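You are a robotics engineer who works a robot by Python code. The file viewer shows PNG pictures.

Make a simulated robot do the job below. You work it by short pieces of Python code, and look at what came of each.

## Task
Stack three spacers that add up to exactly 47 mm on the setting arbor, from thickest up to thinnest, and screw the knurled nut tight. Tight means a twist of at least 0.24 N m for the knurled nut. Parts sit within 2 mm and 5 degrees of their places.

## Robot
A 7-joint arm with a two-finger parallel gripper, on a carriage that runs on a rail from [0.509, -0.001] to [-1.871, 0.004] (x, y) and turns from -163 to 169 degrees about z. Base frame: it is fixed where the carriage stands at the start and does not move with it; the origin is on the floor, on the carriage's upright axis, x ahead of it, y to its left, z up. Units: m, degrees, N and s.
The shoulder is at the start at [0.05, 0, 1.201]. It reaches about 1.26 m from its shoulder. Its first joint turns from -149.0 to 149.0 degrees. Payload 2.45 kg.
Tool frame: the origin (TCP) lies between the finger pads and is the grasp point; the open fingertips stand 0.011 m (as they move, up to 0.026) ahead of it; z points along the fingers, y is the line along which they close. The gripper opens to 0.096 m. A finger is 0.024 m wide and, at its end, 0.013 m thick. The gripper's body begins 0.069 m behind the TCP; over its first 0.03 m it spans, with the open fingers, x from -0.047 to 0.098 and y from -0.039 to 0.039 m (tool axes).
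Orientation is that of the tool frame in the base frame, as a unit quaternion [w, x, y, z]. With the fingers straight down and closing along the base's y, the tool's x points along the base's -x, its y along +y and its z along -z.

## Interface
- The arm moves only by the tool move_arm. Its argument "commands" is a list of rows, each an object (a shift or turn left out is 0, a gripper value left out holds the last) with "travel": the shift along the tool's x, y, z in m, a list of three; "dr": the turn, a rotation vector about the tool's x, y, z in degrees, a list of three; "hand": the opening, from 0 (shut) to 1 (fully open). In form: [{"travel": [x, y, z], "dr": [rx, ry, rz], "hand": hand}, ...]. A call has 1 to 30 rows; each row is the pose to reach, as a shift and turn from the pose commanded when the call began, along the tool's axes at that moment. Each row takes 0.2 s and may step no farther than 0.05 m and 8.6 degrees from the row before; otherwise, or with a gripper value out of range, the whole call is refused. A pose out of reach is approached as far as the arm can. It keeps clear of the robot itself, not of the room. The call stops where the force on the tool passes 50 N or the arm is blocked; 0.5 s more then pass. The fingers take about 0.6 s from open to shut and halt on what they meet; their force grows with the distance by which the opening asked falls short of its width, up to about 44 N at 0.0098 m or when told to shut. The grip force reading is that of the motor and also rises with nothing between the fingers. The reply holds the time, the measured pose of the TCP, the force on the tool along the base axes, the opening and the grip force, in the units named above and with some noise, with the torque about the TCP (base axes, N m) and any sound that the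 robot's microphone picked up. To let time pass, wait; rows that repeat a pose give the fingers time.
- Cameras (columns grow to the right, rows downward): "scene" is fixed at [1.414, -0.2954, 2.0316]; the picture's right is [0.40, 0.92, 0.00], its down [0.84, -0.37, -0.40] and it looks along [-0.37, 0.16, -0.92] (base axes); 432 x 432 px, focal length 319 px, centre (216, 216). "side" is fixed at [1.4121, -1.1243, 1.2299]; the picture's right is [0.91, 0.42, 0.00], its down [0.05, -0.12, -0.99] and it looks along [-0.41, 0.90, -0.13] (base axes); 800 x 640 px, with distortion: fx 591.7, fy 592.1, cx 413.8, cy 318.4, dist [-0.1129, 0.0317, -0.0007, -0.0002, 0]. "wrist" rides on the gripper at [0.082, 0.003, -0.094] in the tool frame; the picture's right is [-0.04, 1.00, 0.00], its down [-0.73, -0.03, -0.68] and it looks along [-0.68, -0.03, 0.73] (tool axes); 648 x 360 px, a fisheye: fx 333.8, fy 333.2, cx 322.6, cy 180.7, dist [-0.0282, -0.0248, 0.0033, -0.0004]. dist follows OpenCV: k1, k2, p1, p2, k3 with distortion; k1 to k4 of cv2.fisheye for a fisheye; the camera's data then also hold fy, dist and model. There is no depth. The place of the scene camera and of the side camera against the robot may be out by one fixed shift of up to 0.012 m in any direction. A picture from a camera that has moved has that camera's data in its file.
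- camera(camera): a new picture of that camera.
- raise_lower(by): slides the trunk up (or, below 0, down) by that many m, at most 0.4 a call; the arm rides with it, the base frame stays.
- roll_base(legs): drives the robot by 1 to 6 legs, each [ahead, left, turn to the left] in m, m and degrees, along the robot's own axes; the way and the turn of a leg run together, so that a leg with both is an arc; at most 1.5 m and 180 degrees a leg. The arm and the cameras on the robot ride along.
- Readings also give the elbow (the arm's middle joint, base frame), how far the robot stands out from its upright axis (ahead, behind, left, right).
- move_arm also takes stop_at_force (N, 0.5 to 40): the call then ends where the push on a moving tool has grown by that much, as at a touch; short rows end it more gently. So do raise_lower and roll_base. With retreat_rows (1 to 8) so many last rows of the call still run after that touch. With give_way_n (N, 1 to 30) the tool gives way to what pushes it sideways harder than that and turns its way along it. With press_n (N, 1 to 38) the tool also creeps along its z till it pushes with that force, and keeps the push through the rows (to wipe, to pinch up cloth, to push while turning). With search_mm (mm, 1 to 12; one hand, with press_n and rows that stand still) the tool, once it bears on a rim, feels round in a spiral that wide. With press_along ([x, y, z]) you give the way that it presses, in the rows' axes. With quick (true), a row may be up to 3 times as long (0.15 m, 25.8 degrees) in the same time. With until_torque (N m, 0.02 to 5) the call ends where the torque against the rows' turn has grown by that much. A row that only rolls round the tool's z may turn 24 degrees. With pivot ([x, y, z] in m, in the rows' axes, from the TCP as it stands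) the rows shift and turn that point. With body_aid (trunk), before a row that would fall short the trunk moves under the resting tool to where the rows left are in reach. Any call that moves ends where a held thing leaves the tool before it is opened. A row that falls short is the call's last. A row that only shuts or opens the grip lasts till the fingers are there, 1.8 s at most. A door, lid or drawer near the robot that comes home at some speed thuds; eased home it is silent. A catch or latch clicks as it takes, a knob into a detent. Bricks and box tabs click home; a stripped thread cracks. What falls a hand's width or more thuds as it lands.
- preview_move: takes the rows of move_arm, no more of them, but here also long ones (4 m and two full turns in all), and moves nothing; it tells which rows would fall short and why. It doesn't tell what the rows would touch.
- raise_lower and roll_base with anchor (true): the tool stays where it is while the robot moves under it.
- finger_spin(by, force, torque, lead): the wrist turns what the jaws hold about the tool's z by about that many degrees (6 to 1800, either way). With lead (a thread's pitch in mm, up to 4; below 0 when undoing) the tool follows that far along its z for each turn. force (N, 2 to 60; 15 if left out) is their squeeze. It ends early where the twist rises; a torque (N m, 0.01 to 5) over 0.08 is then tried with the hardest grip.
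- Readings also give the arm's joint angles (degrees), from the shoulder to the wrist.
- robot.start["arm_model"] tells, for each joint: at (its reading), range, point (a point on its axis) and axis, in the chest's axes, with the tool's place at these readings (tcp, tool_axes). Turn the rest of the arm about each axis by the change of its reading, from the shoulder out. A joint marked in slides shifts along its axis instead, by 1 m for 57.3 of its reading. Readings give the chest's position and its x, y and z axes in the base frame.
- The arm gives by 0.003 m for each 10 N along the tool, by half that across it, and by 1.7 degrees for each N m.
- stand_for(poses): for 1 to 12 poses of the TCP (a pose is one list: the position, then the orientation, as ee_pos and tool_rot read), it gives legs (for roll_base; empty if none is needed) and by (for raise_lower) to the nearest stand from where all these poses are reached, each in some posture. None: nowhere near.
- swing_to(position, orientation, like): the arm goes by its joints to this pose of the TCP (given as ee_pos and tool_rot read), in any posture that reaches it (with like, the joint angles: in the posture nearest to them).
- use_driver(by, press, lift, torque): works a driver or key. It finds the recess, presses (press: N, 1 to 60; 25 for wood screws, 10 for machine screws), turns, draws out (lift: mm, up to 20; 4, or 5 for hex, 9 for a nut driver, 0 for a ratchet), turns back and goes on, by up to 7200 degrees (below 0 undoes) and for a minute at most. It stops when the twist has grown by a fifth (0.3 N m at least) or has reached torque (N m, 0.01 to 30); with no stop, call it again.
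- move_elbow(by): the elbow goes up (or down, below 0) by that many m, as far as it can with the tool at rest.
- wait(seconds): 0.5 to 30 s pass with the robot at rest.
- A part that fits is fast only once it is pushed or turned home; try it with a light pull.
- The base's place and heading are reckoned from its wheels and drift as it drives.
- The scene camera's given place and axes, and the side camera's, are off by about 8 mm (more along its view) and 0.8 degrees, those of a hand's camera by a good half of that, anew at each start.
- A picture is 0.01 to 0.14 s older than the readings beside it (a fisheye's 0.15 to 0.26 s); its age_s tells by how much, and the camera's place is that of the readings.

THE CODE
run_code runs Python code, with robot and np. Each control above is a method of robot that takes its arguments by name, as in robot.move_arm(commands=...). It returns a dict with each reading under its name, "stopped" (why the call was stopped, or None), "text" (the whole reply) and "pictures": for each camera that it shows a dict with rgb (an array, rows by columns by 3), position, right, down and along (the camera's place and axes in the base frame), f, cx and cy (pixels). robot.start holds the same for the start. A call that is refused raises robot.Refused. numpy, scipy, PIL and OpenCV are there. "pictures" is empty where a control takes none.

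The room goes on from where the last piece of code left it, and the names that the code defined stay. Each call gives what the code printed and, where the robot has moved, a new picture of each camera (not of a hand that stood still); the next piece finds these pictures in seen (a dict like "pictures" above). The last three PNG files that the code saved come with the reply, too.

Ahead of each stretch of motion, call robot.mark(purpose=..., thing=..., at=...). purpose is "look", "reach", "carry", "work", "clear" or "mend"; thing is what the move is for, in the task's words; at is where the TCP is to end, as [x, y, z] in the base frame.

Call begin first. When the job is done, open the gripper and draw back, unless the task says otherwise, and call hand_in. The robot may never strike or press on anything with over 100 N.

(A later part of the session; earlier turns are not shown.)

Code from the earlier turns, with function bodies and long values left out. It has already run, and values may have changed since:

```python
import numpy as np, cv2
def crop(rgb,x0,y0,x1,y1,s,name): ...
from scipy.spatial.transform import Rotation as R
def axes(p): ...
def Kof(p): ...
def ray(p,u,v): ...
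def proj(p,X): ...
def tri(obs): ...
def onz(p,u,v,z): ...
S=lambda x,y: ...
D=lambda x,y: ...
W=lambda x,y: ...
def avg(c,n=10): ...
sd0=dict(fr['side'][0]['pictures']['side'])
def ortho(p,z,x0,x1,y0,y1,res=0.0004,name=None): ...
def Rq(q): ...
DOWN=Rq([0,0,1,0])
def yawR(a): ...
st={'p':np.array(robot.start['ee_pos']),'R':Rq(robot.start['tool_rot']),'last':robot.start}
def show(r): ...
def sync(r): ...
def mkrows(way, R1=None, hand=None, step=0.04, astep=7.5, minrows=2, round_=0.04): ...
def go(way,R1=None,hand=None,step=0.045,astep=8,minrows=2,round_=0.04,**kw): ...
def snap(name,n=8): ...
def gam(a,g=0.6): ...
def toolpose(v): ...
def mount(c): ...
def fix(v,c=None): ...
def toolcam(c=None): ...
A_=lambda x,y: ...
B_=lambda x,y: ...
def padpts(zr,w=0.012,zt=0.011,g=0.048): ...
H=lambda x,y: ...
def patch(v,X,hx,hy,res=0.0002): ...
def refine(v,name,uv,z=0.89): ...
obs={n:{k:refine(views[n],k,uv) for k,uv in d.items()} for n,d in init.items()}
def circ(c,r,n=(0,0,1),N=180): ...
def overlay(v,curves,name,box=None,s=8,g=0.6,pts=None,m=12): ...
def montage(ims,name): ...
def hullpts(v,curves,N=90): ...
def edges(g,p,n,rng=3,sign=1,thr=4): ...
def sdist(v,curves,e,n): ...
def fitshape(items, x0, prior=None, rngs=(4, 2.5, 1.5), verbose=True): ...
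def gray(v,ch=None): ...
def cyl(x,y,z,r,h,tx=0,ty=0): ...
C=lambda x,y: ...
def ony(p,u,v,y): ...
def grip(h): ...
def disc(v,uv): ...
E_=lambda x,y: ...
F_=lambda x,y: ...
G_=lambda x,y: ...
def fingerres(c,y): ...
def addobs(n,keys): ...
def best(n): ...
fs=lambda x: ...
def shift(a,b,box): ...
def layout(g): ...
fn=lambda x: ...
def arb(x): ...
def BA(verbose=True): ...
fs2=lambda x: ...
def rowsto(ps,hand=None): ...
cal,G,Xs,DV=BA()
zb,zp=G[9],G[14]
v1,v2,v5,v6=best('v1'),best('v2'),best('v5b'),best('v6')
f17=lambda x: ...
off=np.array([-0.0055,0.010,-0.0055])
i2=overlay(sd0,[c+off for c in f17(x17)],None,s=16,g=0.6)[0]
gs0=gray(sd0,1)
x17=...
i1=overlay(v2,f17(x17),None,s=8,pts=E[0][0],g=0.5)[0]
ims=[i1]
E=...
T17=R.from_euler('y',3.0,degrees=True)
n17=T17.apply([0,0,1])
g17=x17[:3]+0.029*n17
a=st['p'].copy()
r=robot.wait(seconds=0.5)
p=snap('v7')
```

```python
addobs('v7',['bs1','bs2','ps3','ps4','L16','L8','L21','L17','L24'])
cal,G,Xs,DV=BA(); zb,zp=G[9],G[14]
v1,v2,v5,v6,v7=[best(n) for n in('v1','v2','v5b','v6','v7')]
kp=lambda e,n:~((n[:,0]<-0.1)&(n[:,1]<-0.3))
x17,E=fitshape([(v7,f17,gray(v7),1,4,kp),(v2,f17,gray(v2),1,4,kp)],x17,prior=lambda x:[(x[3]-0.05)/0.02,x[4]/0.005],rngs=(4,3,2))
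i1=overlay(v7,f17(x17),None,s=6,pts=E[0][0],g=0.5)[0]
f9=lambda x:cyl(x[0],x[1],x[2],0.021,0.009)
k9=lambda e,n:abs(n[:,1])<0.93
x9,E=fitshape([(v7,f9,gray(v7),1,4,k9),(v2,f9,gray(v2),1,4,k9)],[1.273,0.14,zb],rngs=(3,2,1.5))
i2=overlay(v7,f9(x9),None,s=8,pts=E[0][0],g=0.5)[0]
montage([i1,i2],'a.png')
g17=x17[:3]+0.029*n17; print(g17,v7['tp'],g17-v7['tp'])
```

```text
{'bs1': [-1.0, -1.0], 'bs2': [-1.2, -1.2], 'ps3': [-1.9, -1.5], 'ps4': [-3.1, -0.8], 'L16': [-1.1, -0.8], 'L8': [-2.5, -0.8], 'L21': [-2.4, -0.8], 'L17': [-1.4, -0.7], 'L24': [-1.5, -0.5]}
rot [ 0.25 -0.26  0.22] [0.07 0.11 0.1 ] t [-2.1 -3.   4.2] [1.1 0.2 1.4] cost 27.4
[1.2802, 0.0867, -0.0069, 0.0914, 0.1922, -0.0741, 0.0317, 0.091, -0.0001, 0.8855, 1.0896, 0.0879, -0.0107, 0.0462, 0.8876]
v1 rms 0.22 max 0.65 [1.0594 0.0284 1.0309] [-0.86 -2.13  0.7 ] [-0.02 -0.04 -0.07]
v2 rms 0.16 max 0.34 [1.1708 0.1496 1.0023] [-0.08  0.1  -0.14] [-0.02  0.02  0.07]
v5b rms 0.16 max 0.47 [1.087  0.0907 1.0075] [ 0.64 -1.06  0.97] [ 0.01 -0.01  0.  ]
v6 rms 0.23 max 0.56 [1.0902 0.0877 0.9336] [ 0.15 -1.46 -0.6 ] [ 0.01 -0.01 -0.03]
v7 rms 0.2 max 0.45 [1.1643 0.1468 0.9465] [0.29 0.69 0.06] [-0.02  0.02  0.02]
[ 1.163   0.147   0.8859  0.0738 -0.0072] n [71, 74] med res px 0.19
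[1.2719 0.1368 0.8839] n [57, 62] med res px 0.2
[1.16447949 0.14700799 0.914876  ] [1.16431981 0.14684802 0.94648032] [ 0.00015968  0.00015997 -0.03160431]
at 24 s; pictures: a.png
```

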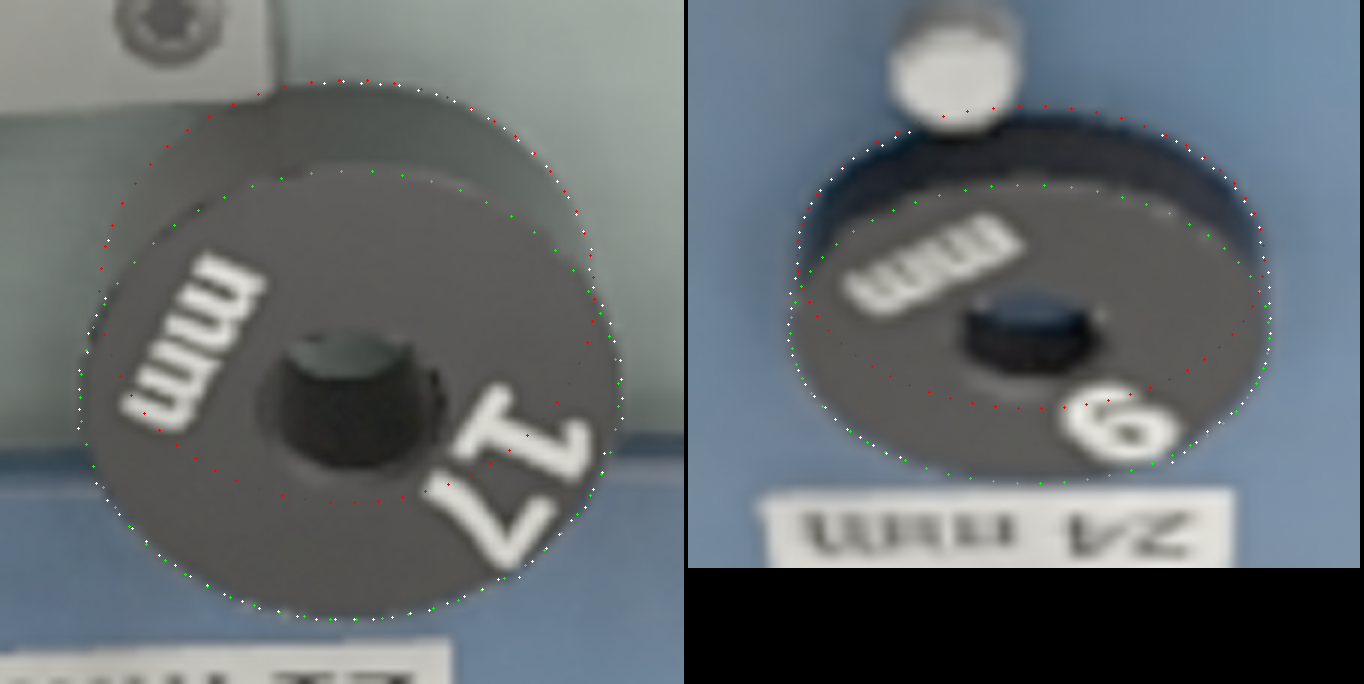

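```python
st['p']=v7['tp'].copy()
robot.mark(purpose='reach',thing='17 mm spacer',at=[float(v) for v in g17])
r=go([g17+[-0.0002,0,0.0005]],None,step=0.016)
r=grip(0.3)
p=snap('v8'); v8=best('v8'); print(toolpose(p)[0],st['p'])
x17h,E=fitshape([(v8,f17,gray(v8,1),1,4,lambda e,n:(abs(n[:,1])>0.3)&~((n[:,0]<-0.1)&(n[:,1]<-0.3)))],x17,prior=lambda x:[(x[3]-0.055)/0.01,x[4]/0.005],rngs=(4,3,2))
print('in hand',T17.inv().apply(x17h[:3]-v8['tp']))
overlay(v8,f17(x17h),'a.png',s=6,pts=E[0][0],g=0.5,m=25);
```

```text
{'t': 24.9, 'stopped': None, 'ee_pos': [1.1665, 0.1465, 0.9135], 'tool_rot': [-0.025, 0.001, 1.0, 0.0], 'force': [0.4, 0.0, -0.5], 'torque': [0.0, 0.01, 0.0], 'finger_gap': 0.0612, 'grasp_force': 0.1, 'joint angles': [-11.7, 84.2, 6.5, 7.0, 0.6, -87.0, 12.2]}
    ["joints allow a turn about the tool's z of: [160.0, -180.0]"]
{'t': 25.7, 'stopped': None, 'ee_pos': [1.1666, 0.1463, 0.9134], 'tool_rot': [-0.025, 0.001, 1.0, 0.0], 'force': [-0.3, 0.0, -0.5], 'torque': [0.01, 0.02, -0.03], 'finger_gap': 0.0415, 'grasp_force': 44.1, 'joint angles': [-11.7, 84.2, 6.5, 7.0, 0.6, -87.0, 12.2]}
    ['mean force: [0.07, 0.26, 0.29]', "joints allow a turn about the tool's z of: [160.0, -180.0]"]
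[1.1633866  0.14605501 0.91424748] [1.16427949 0.14700799 0.915376  ]
[ 1.1629  0.146   0.8858  0.0524 -0.0026] n [46] med res px 0.19
in hand [-0.00060722 -0.00021262 -0.02813951]
at 26 s; pictures: scene, wrist, side, a.png
```

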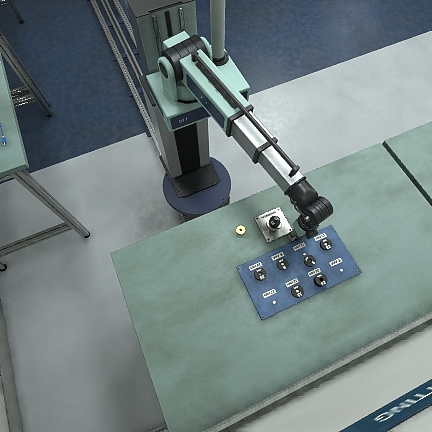

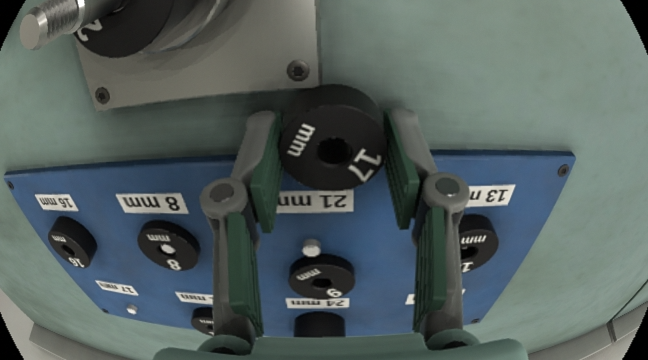

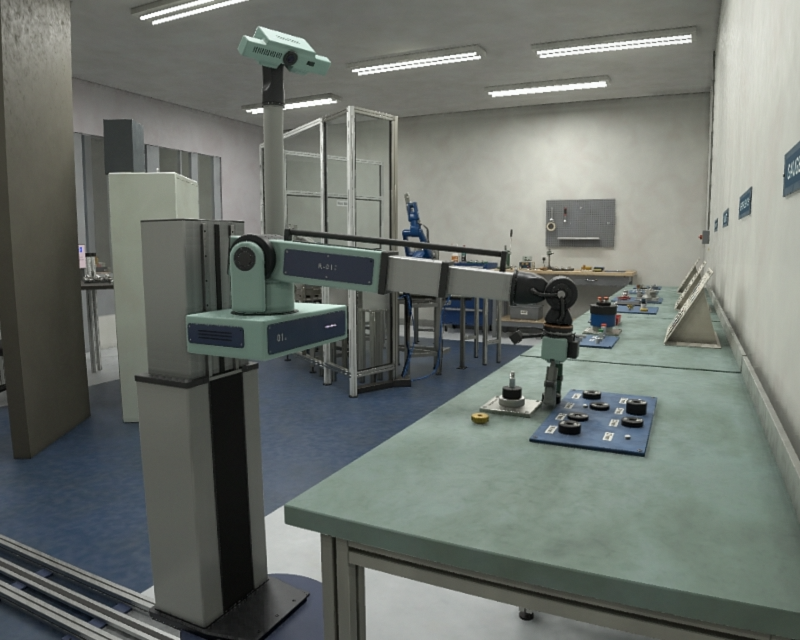

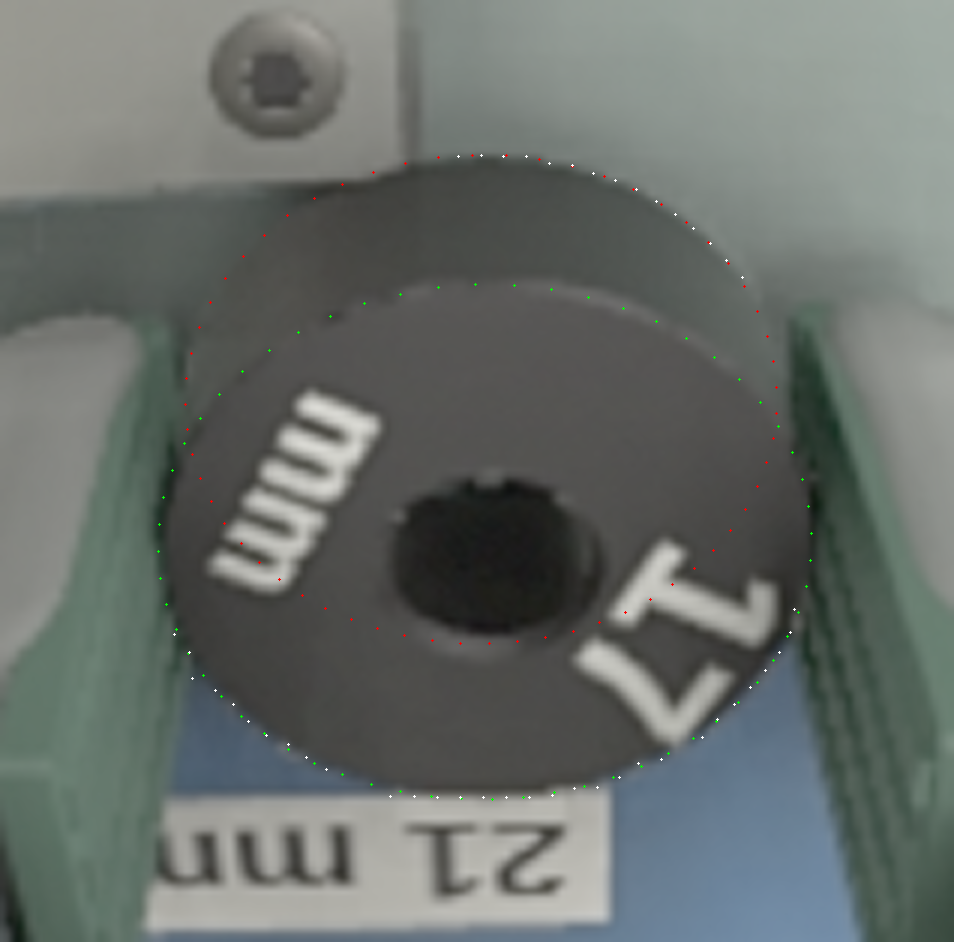

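```python
robot.mark(purpose='carry',thing='17 mm spacer onto the setting arbor',at=[1.090,0.088,0.9525])
r=go([[1.166,0.147,1.008],[1.0902,0.0878,1.008],[1.0902,0.0878,0.998]],DOWN,step=0.035,round_=0.04)
r=robot.wait(seconds=0.5); st['last']=r; show(r)
p=snap('v9'); print(toolpose(p)[0],st['p'])
addobs('v9',['bs1','bs2','bs3','bs4','L16','L11','L24'])
cal,G,Xs,DV=BA(); zb,zp=G[9],G[14]
def check(n,h,zoff,below):
    v=best(n); fs=lambda x:cyl(x[0],x[1],x[2],0.0211,h)
    xs,E=fitshape([(v,fs,gray(v,1),1,4,lambda e,n:abs(n[:,1])>0.3)],v['tp']+[-0.0005,0,-zoff],rngs=(4,2))
    print('in hand',(xs-v['tp']).round(4),'spacer-arbor',(xs[:2]-G[10:12]).round(4),'tp',v['tp'].round(4))
    i1=overlay(v,fs(xs)+cyl(G[10],G[11],0.9035,0.021,below)+[circ([G[10],G[11],0.9035],0.0275)],None,s=5,pts=E[0][0])[0]
    sd=avg('side',12); gs=gray(sd,1)
    off=np.array([1.0887-0.0049-G[10],0.0875+0.006-G[11],-0.0054])
    fs2=lambda x:cyl(xs[0]+off[0]+x[0],xs[1]+off[1],xs[2]+off[2]+x[1],0.021,h)
    xx,E2=fitshape([(sd,fs2,gs,1,3,lambda e,n:(n[:,0]>0.1)&(n[:,1]>-0.1))],[0,0],rngs=(2.5,1.5))
    i2=overlay(sd,[c+off for c in fs(xs)+cyl(G[10],G[11],0.9035,0.006,0.041)],None,s=10,pts=E2[0][0],g=0.8)[0]
    montage([i1,i2],'a.png'); return xs,xx
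xs,xx=check('v9',0.017,0.028,0.021)
```

```text
{'t': 27.6, 'stopped': None, 'ee_pos': [1.091, 0.0858, 0.9982], 'tool_rot': [-0.001, 0.001, 1.0, -0.002], 'force': [0.4, 0.3, -1.0], 'torque': [-0.02, 0.01, 0.01], 'finger_gap': 0.0415, 'grasp_force': 44.1, 'joint angles': [-7.9, 91.4, 3.7, 4.2, -0.2, -91.5, 8.4]}
    ["joints allow a turn about the tool's z of: [160.0, -180.0]"]
{'t': 28.1, 'stopped': None, 'ee_pos': [1.091, 0.0859, 0.9982], 'tool_rot': [-0.001, 0.001, 1.0, -0.002], 'force': [0.7, 0.2, -2.0], 'torque': [0.01, 0.02, -0.03], 'finger_gap': 0.0415, 'grasp_force': 43.9, 'joint angles': [-7.9, 91.4, 3.7, 4.2, -0.2, -91.5, 8.5]}
    ['mean force: [0.05, -0.15, -1.38]']
[1.08928923 0.08619848 0.99800071] [1.0902 0.0878 0.998 ]
{'bs1': [-0.3, 0.3], 'bs2': [-0.9, -0.4], 'bs3': [-0.2, 0.6], 'bs4': [-0.5, -0.1], 'L16': [-2.3, 0.2], 'L11': [-0.4, 0.1], 'L24': [-0.9, 0.1]}
rot [ 0.22 -0.27  0.19] [0.06 0.09 0.1 ] t [-2.1 -3.1  4.2] [1.1 0.2 1.4] cost 37.2
[1.2805, 0.0866, -0.0063, 0.0915, 0.1922, -0.0743, 0.0317, 0.0911, -0.0002, 0.8855, 1.0898, 0.0876, -0.01, 0.0462, 0.8876]
v1 rms 0.24 max 0.67 [1.0595 0.0281 1.0309] [-0.69 -2.5   0.7 ] [-0.03 -0.05 -0.05]
v2 rms 0.17 max 0.35 [1.1709 0.1494 1.0023] [ 0.06 -0.14 -0.09] [-0.02  0.02  0.08]
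v5b rms 0.14 max 0.35 [1.0872 0.0905 1.0075] [ 0.82 -1.35  0.93] [-0.   -0.02  0.02]
v6 rms 0.22 max 0.54 [1.0903 0.0874 0.9336] [ 0.33 -1.75 -0.62] [-0.01 -0.02 -0.01]
v7 rms 0.2 max 0.46 [1.1645 0.1466 0.9465] [0.43 0.48 0.07] [-0.03  0.01  0.03]
v9 rms 0.4 max 1.36 [1.0896 0.0868 0.9982] [0.33 0.62 0.16] [ 0.06  0.04 -0.06]
[1.0891 0.0867 0.9695] n [51] med res px 0.19
in hand [-0.0005 -0.0001 -0.0286] spacer-arbor [-0.0007 -0.0009] tp [1.0896 0.0868 0.9982]
[-0.0007  0.0025] n [20] med res px 0.09
at 28 s; pictures: scene, wrist, side, a.png
```

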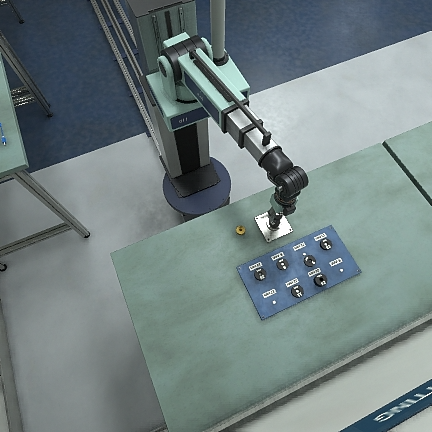

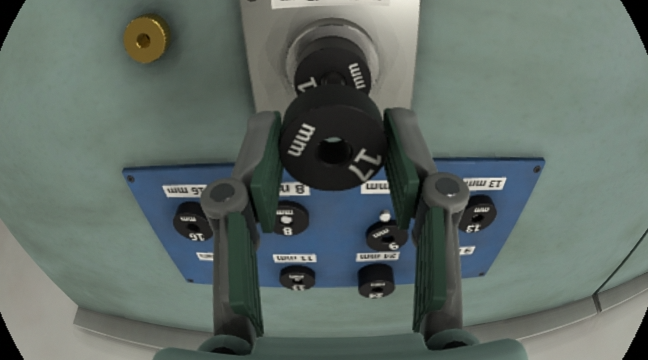

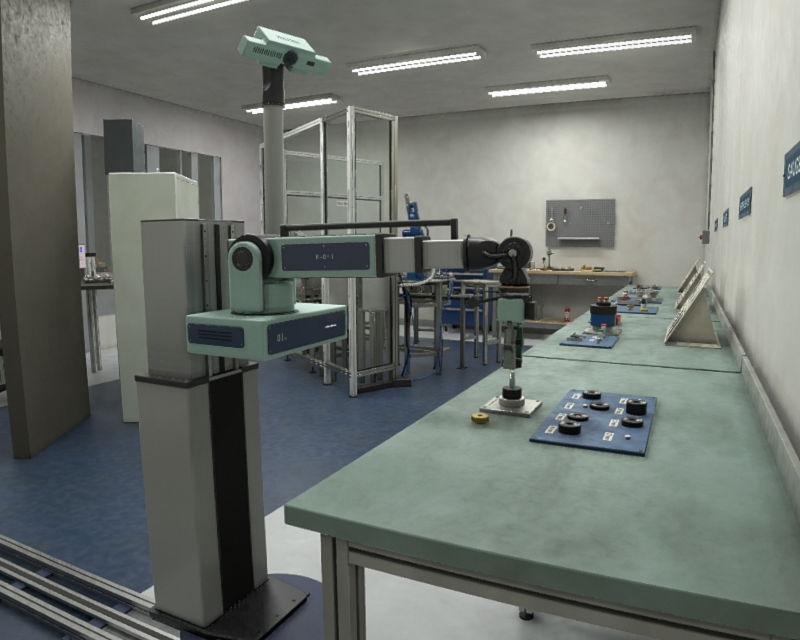

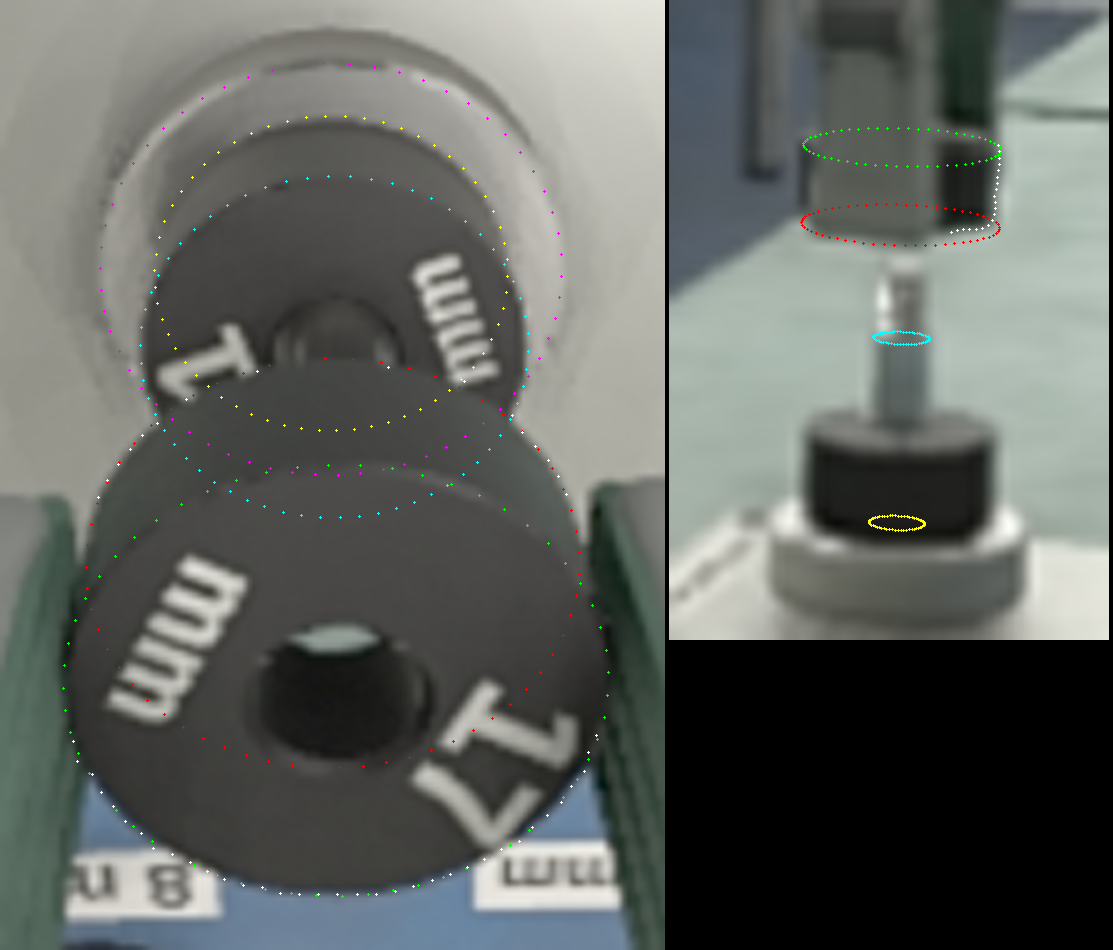

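```python
obs['v9'].pop('L16')
st['p']=best('v9')['tp'].copy(); p0=st['p'].copy(); tgt=p0+[0.0009,0.0008,0]
ps=[tgt+[0,0,-d] for d in np.arange(0.004,0.0501,0.005)]
r=robot.move_arm(commands=rowsto(ps),stop_at_force=6); show(r); sync(r); st['R']=DOWN
```

```text
{'t': 30.9, 'stopped': "stopped in row 10: the force on the tool changed by as much as was asked; the commanded pose now lies on the row's line, as far along as the tool got", 'ee_pos': [1.093, 0.0885, 0.952], 'tool_rot': [-0.002, 0.001, 1.0, -0.001], 'force': [-2.9, -1.5, 0.3], 'torque': [0.07, 0.06, -0.02], 'finger_gap': 0.0415, 'grasp_force': 44.0, 'joint angles': [-8.0, 87.0, 3.8, 4.3, -0.1, -87.1, 8.5]}
    ["joints allow a turn about the tool's z of: [160.0, -180.0]", "stopped in row 10: the force on the tool changed by as much as was asked; the commanded pose now lies on the row's line, as far along as the tool got"]
at 31 s; pictures: scene, wrist, side
```

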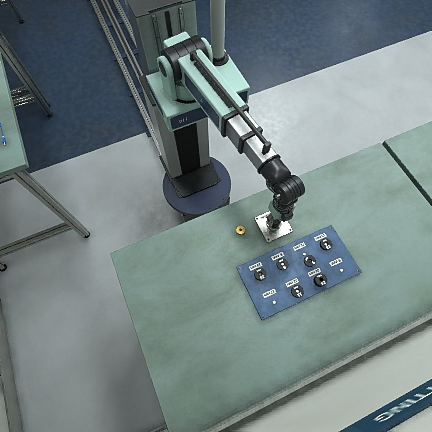

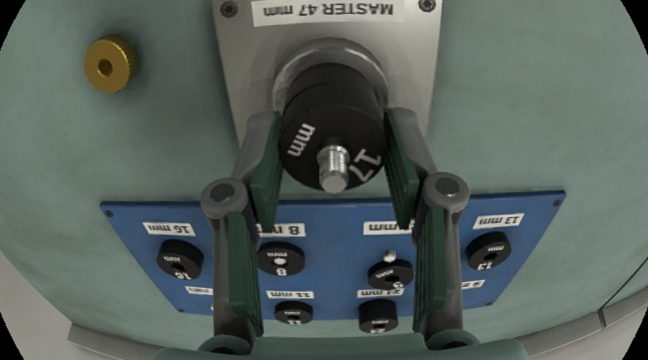

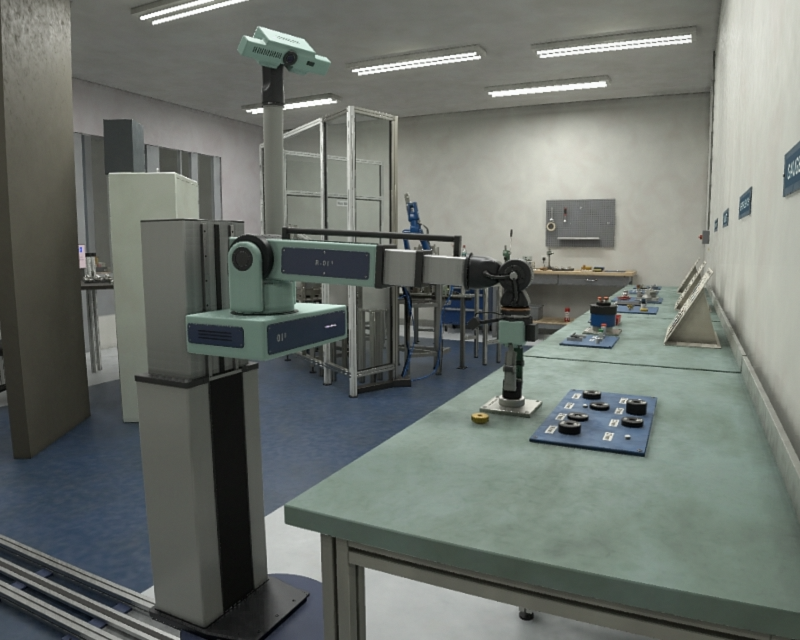

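```python
p=snap('v10a')
robot.mark(purpose='clear',thing='17 mm spacer on the arbor',at=[1.091,0.088,0.995])
r=grip(0.64)
p=snap('v10'); print(toolpose(p)[0])
addobs('v10',['bs1','bs2','ps1','ps2','L16','L13'])
cal,G,Xs,DV=BA(); zb,zp=G[9],G[14]
st['p']=best('v10')['tp'].copy()
g9=np.array([x9[0],x9[1],0.8852+0.0268])
robot.mark(purpose='reach',thing='9 mm spacer',at=[float(v) for v in g9])
a=st['p'].copy()
r=go([a+[0,0,0.05],g9+[-0.01,0,0.065],g9+[0,0,0.025]],DOWN,step=0.04,round_=0.035)
r=robot.wait(seconds=0.5); st['last']=r; show(r)
p=snap('v11'); print(toolpose(p)[0],st['p'])
crop(gam(p['rgb'],0.8),0,0,648,360,2,'a.png')
```

```text
{'t': 31.8, 'stopped': None, 'ee_pos': [1.093, 0.0885, 0.952], 'tool_rot': [-0.001, 0.001, 1.0, -0.001], 'force': [0.0, -0.8, -0.4], 'torque': [-0.04, -0.02, -0.02], 'finger_gap': 0.0612, 'grasp_force': 0.4, 'joint angles': [-8.0, 87.0, 3.8, 4.3, -0.1, -87.1, 8.5]}
    ['mean force: [-0.18, -0.05, 0.0]', "joints allow a turn about the tool's z of: [160.0, -180.0]"]
[1.09107184 0.0885742  0.95359245]
{'bs1': [-0.5, 1.1], 'bs2': [1.2, 0.6], 'ps1': [-0.5, -2.1], 'ps2': [1.5, -6.8], 'L16': [0.2, 1.6], 'L13': [0.8, 0.9]}
rot [ 0.2  -0.19  0.17] [0.06 0.09 0.1 ] t [-2.4 -3.2  4.3] [1.1 0.2 1.4] cost 69.5
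[1.2801, 0.0868, -0.0062, 0.0913, 0.1918, -0.074, 0.0315, 0.0908, -0.0002, 0.8855, 1.0896, 0.0878, -0.009, 0.0463, 0.8874]
v1 rms 0.2 max 0.54 [1.0594 0.0282 1.0309] [-0.81 -2.4   0.73] [-0.04 -0.08 -0.03]
v2 rms 0.14 max 0.29 [1.1709 0.1494 1.0022] [ 0.08 -0.15 -0.24] [-0.02  0.01  0.08]
v5b rms 0.18 max 0.54 [1.0873 0.0906 1.0075] [ 0.95 -1.19  0.9 ] [-0.01 -0.03  0.01]
v6 rms 0.35 max 0.94 [1.09   0.0875 0.9337] [ 0.   -1.66 -0.5 ] [-0.   -0.06  0.  ]
v7 rms 0.24 max 0.61 [1.1643 0.1468 0.9465] [0.32 0.66 0.08] [-0.05 -0.01  0.02]
v9 rms 0.11 max 0.22 [1.0895 0.0866 0.9984] [0.19 0.38 0.4 ] [ 0.07  0.03 -0.03]
v10 rms 1.39 max 4.67 [1.0925 0.0884 0.9524] [ 1.4  -0.22 -1.18] [ 0.03  0.13 -0.05]
{'t': 34.1, 'stopped': None, 'ee_pos': [1.2704, 0.1351, 0.9358], 'tool_rot': [-0.001, 0.001, 1.0, -0.001], 'force': [-0.1, -0.3, 0.2], 'torque': [0.0, 0.04, 0.01], 'finger_gap': 0.0612, 'grasp_force': 0.1, 'joint angles': [-9.5, 86.5, 9.1, 9.6, -0.1, -86.6, 10.0]}
    ["joints allow a turn about the tool's z of: [160.0, -180.0]"]
{'t': 34.6, 'stopped': None, 'ee_pos': [1.2703, 0.135, 0.9357], 'tool_rot': [-0.001, 0.001, 1.0, -0.001], 'force': [-1.0, 0.3, 0.7], 'torque': [0.02, -0.04, -0.02], 'finger_gap': 0.0612, 'grasp_force': 0.1, 'joint angles': [-9.5, 86.5, 9.1, 9.6, -0.1, -86.6, 10.0]}
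    ['mean force: [-0.24, 0.01, -0.01]']
[1.27005171 0.13544511 0.93607931] [1.27188207 0.13681557 0.937     ]
at 35 s; pictures: scene, wrist, side, a.png
```

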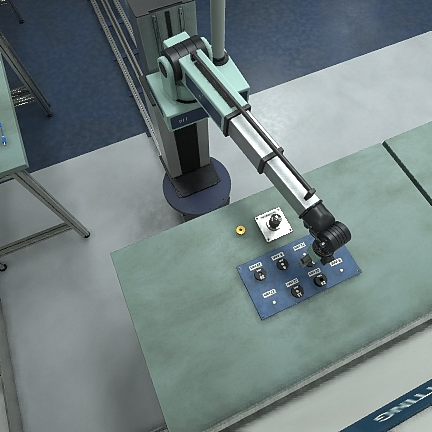

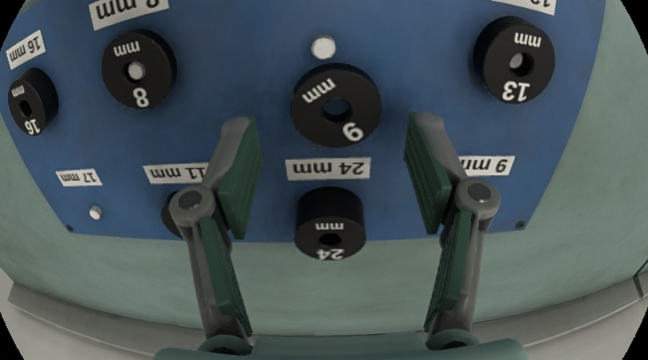

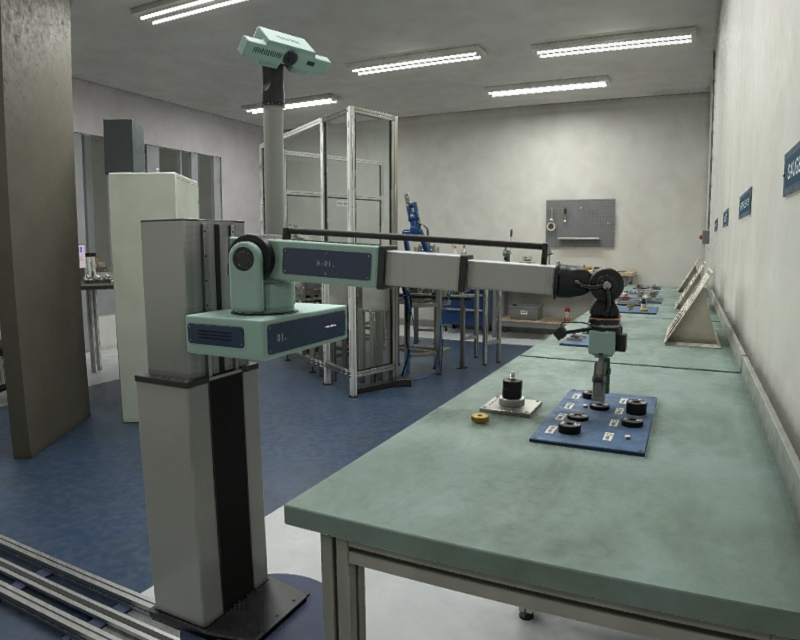

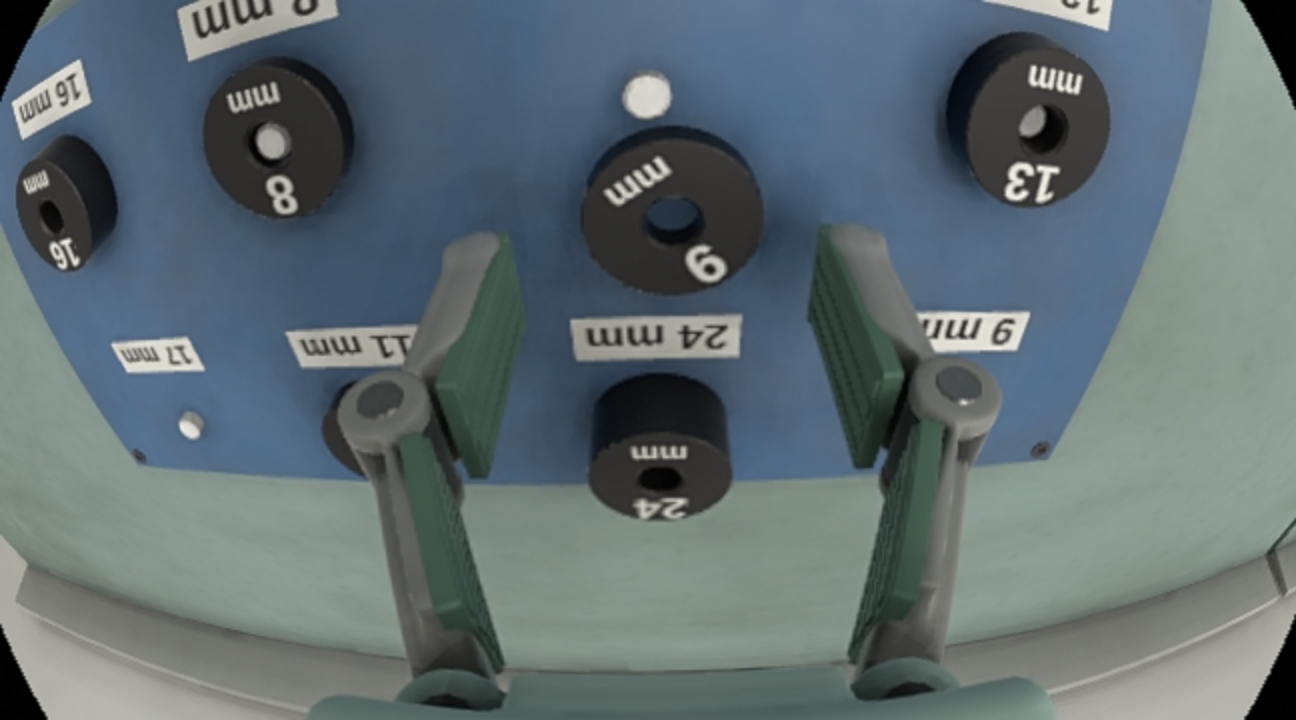

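```python
obs['v10'].pop('ps2'); obs['v10'].pop('ps1')
addobs('v11',['bs3','bs4','L16','L17','L24'])
cal,G,Xs,DV=BA(); zb,zp=G[9],G[14]
v7,v11=best('v7'),best('v11')
x9,E=fitshape([(v11,f9,gray(v11),1,4,lambda e,n:n[:,1]>-0.9)],[1.272,0.137,zb],rngs=(3,2,1.5))
x9b,E=fitshape([(v11,f9,gray(v11),1,4,lambda e,n:n[:,1]>-0.9)],[1.272,0.137,zb],prior=lambda x:[(x[2]-zb)/0.00002],rngs=(3,2,1.5))
overlay(v11,f9(x9b),'a.png',s=8,pts=E[0][0],g=0.5)
print(x9-v11['tp'],x9b-v11['tp'])
tc=toolcam()
for uv,sy in ((G_(240,152),-1),(G_(762,148),1)): print('tip',ony(tc,*uv,sy*0.0225).round(4))
```

```text
{'bs3': [-0.4, -0.0], 'bs4': [0.5, -0.5], 'L16': [-0.5, -0.8], 'L17': [-0.0, -0.2], 'L24': [0.8, -0.6]}
rot [ 0.19 -0.25  0.15] [0.06 0.08 0.09] t [-2.5 -3.2  4.7] [0.9 0.2 1.1] cost 32.1
[1.28, 0.087, -0.0059, 0.0912, 0.1915, -0.0739, 0.0315, 0.0907, -0.0001, 0.8856, 1.0901, 0.0879, -0.0093, 0.046, 0.8877]
v1 rms 0.21 max 0.66 [1.06   0.0286 1.0306] [-0.29 -2.    0.38] [-0.05 -0.06 -0.05]
v2 rms 0.15 max 0.33 [1.1708 0.1494 1.0022] [-0.03 -0.08 -0.27] [-0.03  0.02  0.08]
v5b rms 0.19 max 0.55 [1.0873 0.0907 1.0074] [ 0.97 -1.13  0.82] [-0.02 -0.03  0.02]
v6 rms 0.25 max 0.66 [1.0906 0.0877 0.9337] [ 0.54 -1.44 -0.51] [-0.02 -0.02 -0.02]
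v7 rms 0.2 max 0.47 [1.1644 0.1467 0.9466] [0.33 0.59 0.16] [-0.05  0.01  0.04]
v9 rms 0.11 max 0.24 [1.0895 0.0867 0.9983] [0.24 0.47 0.33] [ 0.06  0.05 -0.03]
v10 rms 0.14 max 0.25 [1.0915 0.0884 0.9524] [ 0.46 -0.22 -1.23] [ 0.03  0.02 -0.03]
v11 rms 0.09 max 0.15 [1.2704 0.135  0.936 ] [ 0.39 -0.48 -0.11] [ 0.04 -0.01  0.01]
[1.2705 0.137  0.8843] n [76] med res px 0.12
[1.2697 0.1369 0.8855] n [76] med res px 0.37
[ 1.56511633e-05  2.03362100e-03 -5.16449708e-02] [-0.00074739  0.00195839 -0.05044116]
tip [ 0.0093 -0.0225  0.0301]
tip [0.0031 0.0225 0.0385]
at 35 s; pictures: a.png
```

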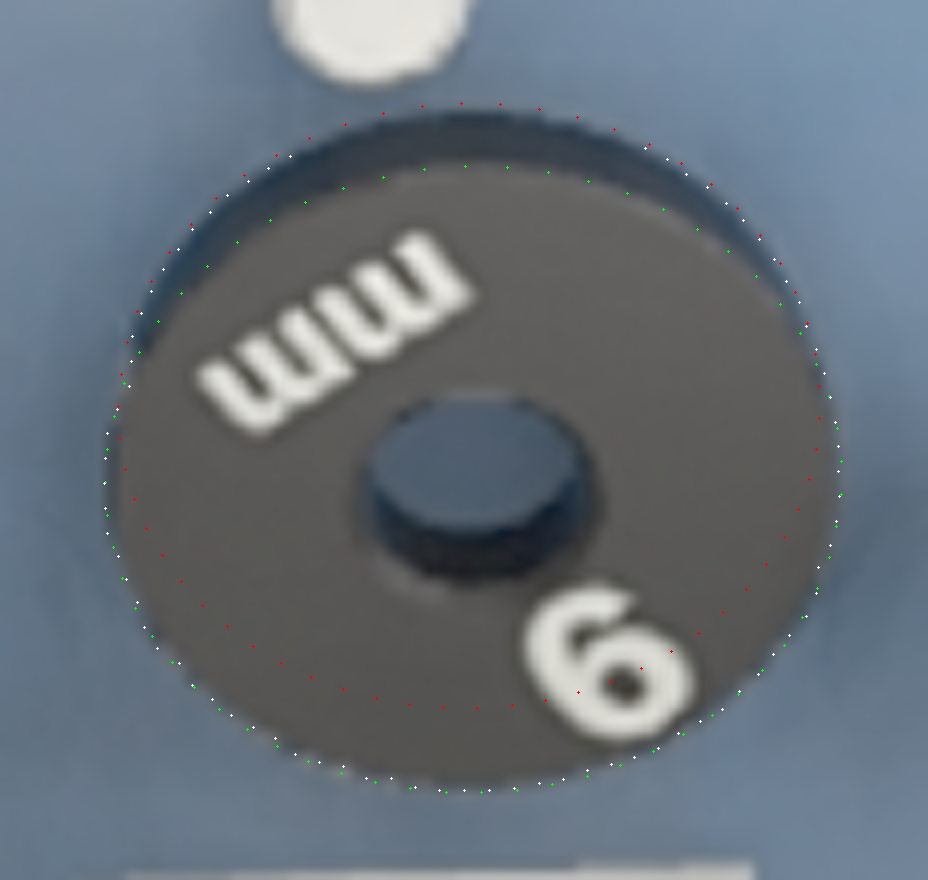

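```python
st['p']=v11['tp'].copy(); g9=st['p']+[-0.0002,0.0018,-0.023]
robot.mark(purpose='reach',thing='9 mm spacer',at=[float(v) for v in g9])
r=go([g9],None,step=0.012)
r=grip(0.3)
p=snap('v12'); v12=best('v12'); print(toolpose(p)[0],st['p'])
x9h,E=fitshape([(v12,f9,gray(v12),1,4,lambda e,n:(abs(n[:,1])>0.3))],x9,rngs=(4,3,2))
print('in hand',x9h[:3]-v12['tp'])
overlay(v12,f9(x9h),'a.png',s=6,pts=E[0][0],g=0.5,m=25);
```

```text
{'t': 35.6, 'stopped': None, 'ee_pos': [1.2714, 0.1376, 0.9146], 'tool_rot': [-0.001, 0.001, 1.0, -0.001], 'force': [-0.7, -0.3, 0.4], 'torque': [-0.01, -0.02, -0.01], 'finger_gap': 0.0612, 'grasp_force': 0.0, 'joint angles': [-9.7, 84.9, 9.2, 9.6, -0.1, -85.0, 10.2]}
    ["joints allow a turn about the tool's z of: [160.0, -180.0]"]
{'t': 36.3, 'stopped': None, 'ee_pos': [1.2714, 0.1377, 0.9148], 'tool_rot': [-0.001, 0.001, 1.0, -0.001], 'force': [0.1, 0.8, -0.4], 'torque': [0.03, 0.0, 0.03], 'finger_gap': 0.0414, 'grasp_force': 43.8, 'joint angles': [-9.7, 84.9, 9.2, 9.6, 0.0, -85.0, 10.2]}
    ['mean force: [-0.05, -0.03, 0.44]', "joints allow a turn about the tool's z of: [160.0, -180.0]"]
[1.27061217 0.13892635 0.91534575] [1.27023994 0.13676342 0.91296837]
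[1.2702 0.1383 0.8849] n [71] med res px 0.23
in hand [-7.97033952e-04 -3.36574283e-05 -3.01504491e-02]
at 36 s; pictures: scene, wrist, side, a.png
```

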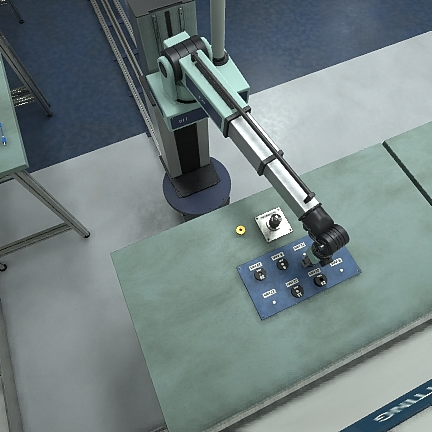

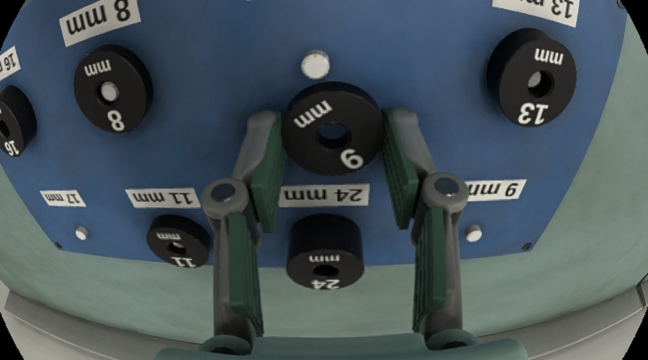

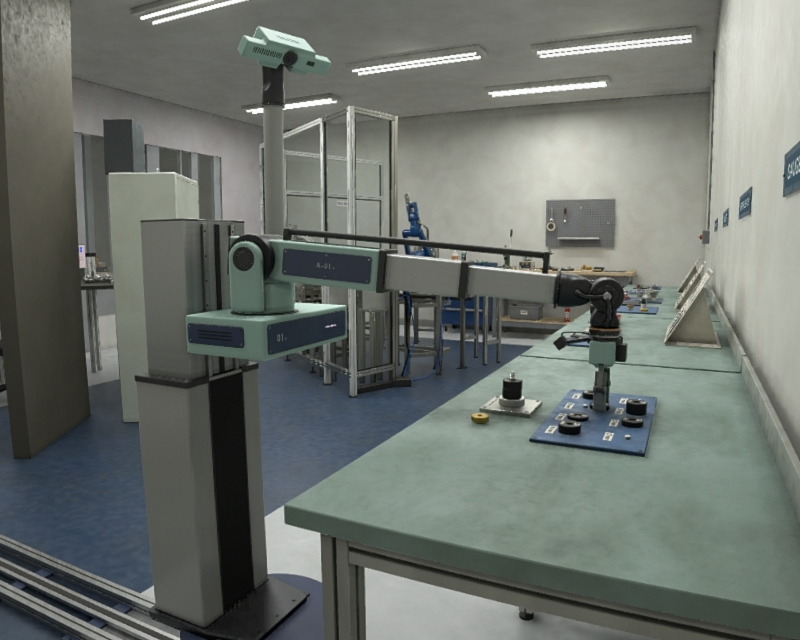

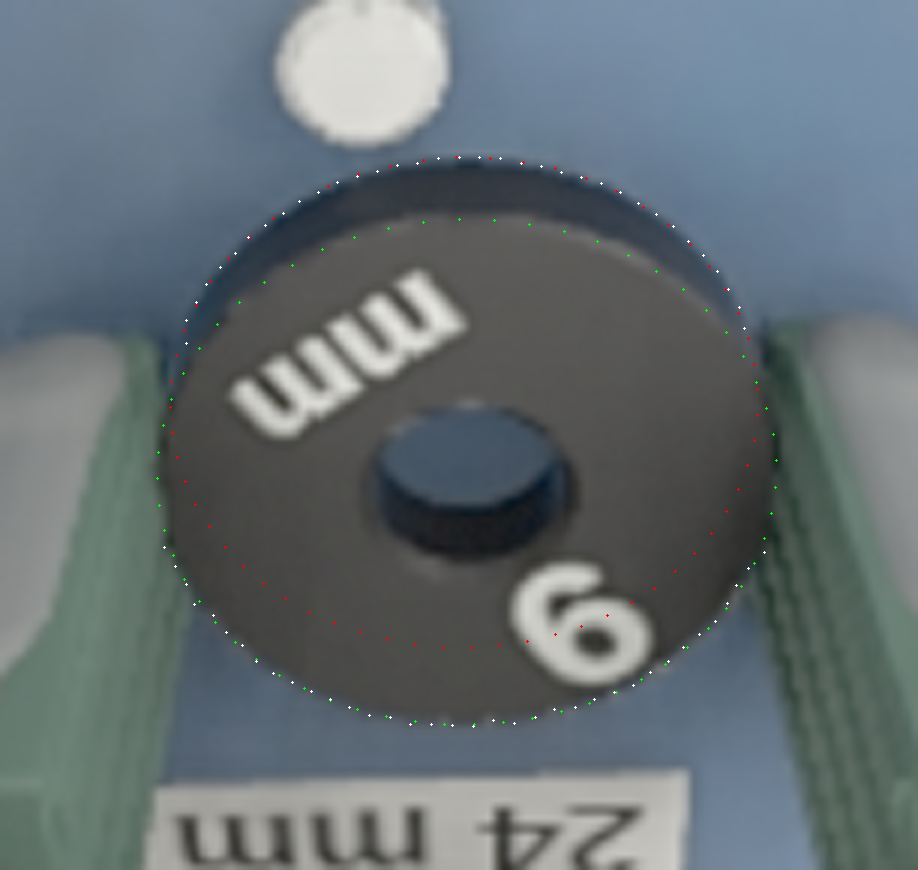

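```python
robot.mark(purpose='carry',thing='9 mm spacer onto the setting arbor',at=[1.0905,0.088,0.971])
r=go([[1.268,0.1368,0.985],[1.13,0.098,1.012],[1.0907,0.088,1.006],[1.0907,0.088,0.998]],DOWN,step=0.035,round_=0.04)
r=robot.wait(seconds=0.5); st['last']=r; show(r)
p=snap('v13'); print(toolpose(p)[0],st['p'])
addobs('v13',['bs1','bs2','bs3','bs4','L11','L24'])
cal,G,Xs,DV=BA(False); zb,zp=G[9],G[14]
xs,xx=check('v13',0.009,0.030,0.038)
```

```text
{'t': 38.8, 'stopped': None, 'ee_pos': [1.0915, 0.0875, 0.9982], 'tool_rot': [0.001, -0.001, 1.0, 0.0], 'force': [-0.5, -0.6, -0.5], 'torque': [-0.03, -0.01, -0.02], 'finger_gap': 0.0414, 'grasp_force': 43.8, 'joint angles': [-8.0, 91.3, 3.8, 4.2, 0.0, -91.2, 8.5]}
    ["joints allow a turn about the tool's z of: [160.0, -180.0]"]
{'t': 39.3, 'stopped': None, 'ee_pos': [1.0916, 0.0876, 0.998], 'tool_rot': [0.001, 0.0, 1.0, 0.0], 'force': [0.4, 0.4, -0.8], 'torque': [-0.03, -0.02, 0.0], 'finger_gap': 0.0414, 'grasp_force': 43.9, 'joint angles': [-8.0, 91.3, 3.8, 4.2, 0.0, -91.2, 8.6]}
    ['mean force: [-0.07, -0.21, -0.96]']
[1.09041328 0.08862173 0.99750147] [1.0907 0.088  0.998 ]
{'bs1': [-0.1, -0.7], 'bs2': [-0.1, -0.1], 'bs3': [-0.7, -0.5], 'bs4': [-0.4, -0.1], 'L11': [0.1, -0.5], 'L24': [-0.2, -0.3]}
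rot [ 0.19 -0.25  0.15] [0.05 0.07 0.09] t [-2.6 -3.2  4.7] [0.8 0.2 1.1] cost 34.1
[1.28, 0.0869, -0.0061, 0.0912, 0.1914, -0.0739, 0.0315, 0.0906, -0.0001, 0.8856, 1.0901, 0.0879, -0.0094, 0.046, 0.8877]
[1.09   0.0884 0.9676] n [49] med res px 0.18
in hand [-0.0008  0.0001 -0.0301] spacer-arbor [-0.0001  0.0004] tp [1.0908 0.0883 0.9978]
[-0.0008  0.0024] n [16] med res px 0.07
at 39 s; pictures: scene, wrist, side, a.png
```

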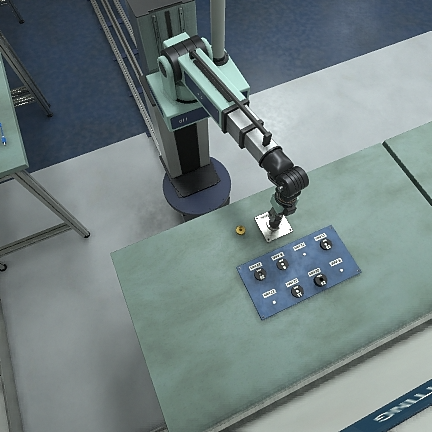

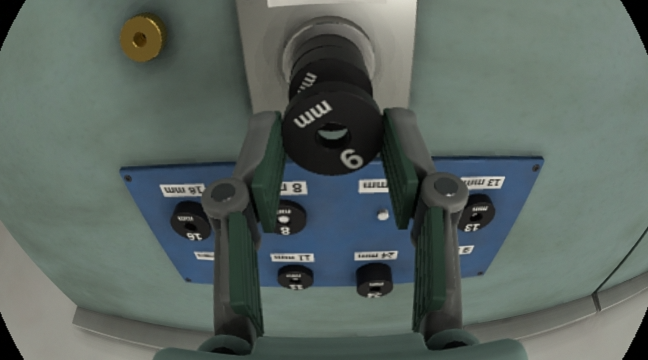

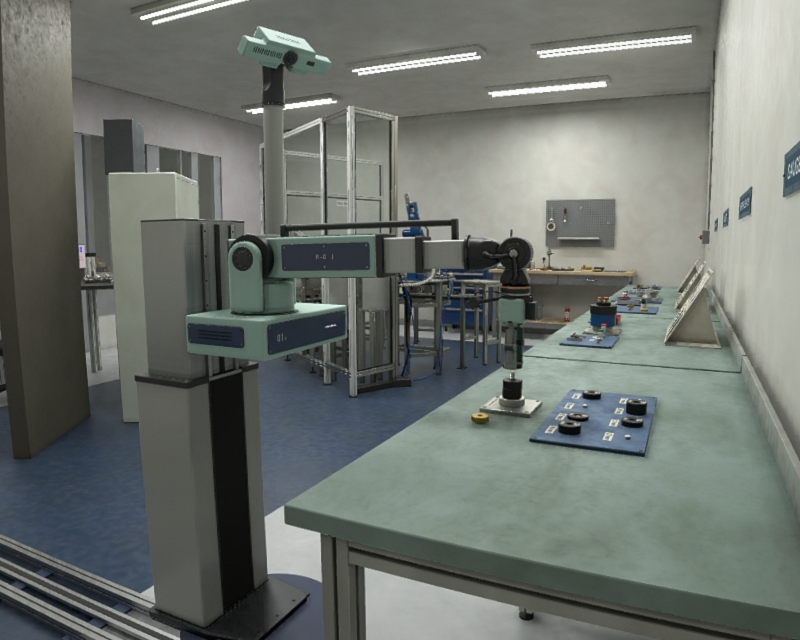

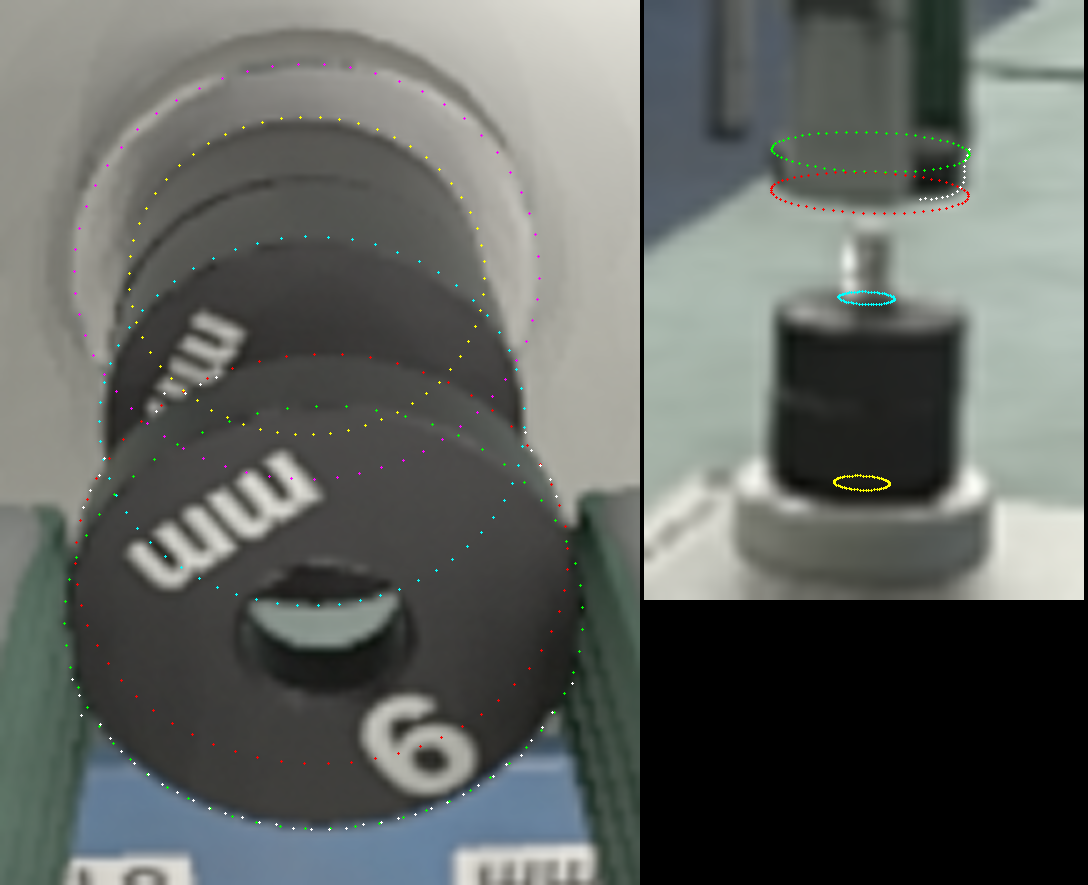

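```python
st['p']=best('v13')['tp'].copy(); p0=st['p'].copy(); tgt=p0+[-0.0001,-0.0004,0]
ps=[tgt+[0,0,-d] for d in np.arange(0.004,0.0321,0.004)]
r=robot.move_arm(commands=rowsto(ps),stop_at_force=5); show(r); sync(r); st['R']=DOWN
p=snap('v14a'); crop(gam(p['rgb'],0.7),250,20,420,220,5,'a.png')
```

```text
{'t': 41.6, 'stopped': "stopped in row 8: the force on the tool changed by as much as was asked; the commanded pose now lies on the row's line, as far along as the tool got", 'ee_pos': [1.0922, 0.0882, 0.9706], 'tool_rot': [0.001, 0.0, 1.0, -0.001], 'force': [-0.5, -0.1, 0.4], 'torque': [-0.04, -0.04, -0.01], 'finger_gap': 0.0414, 'grasp_force': 44.2, 'joint angles': [-8.0, 88.7, 3.8, 4.2, -0.1, -88.6, 8.6]}
    ["joints allow a turn about the tool's z of: [160.0, -180.0]", "stopped in row 8: the force on the tool changed by as much as was asked; the commanded pose now lies on the row's line, as far along as the tool got"]
at 42 s; pictures: scene, wrist, side, a.png
```

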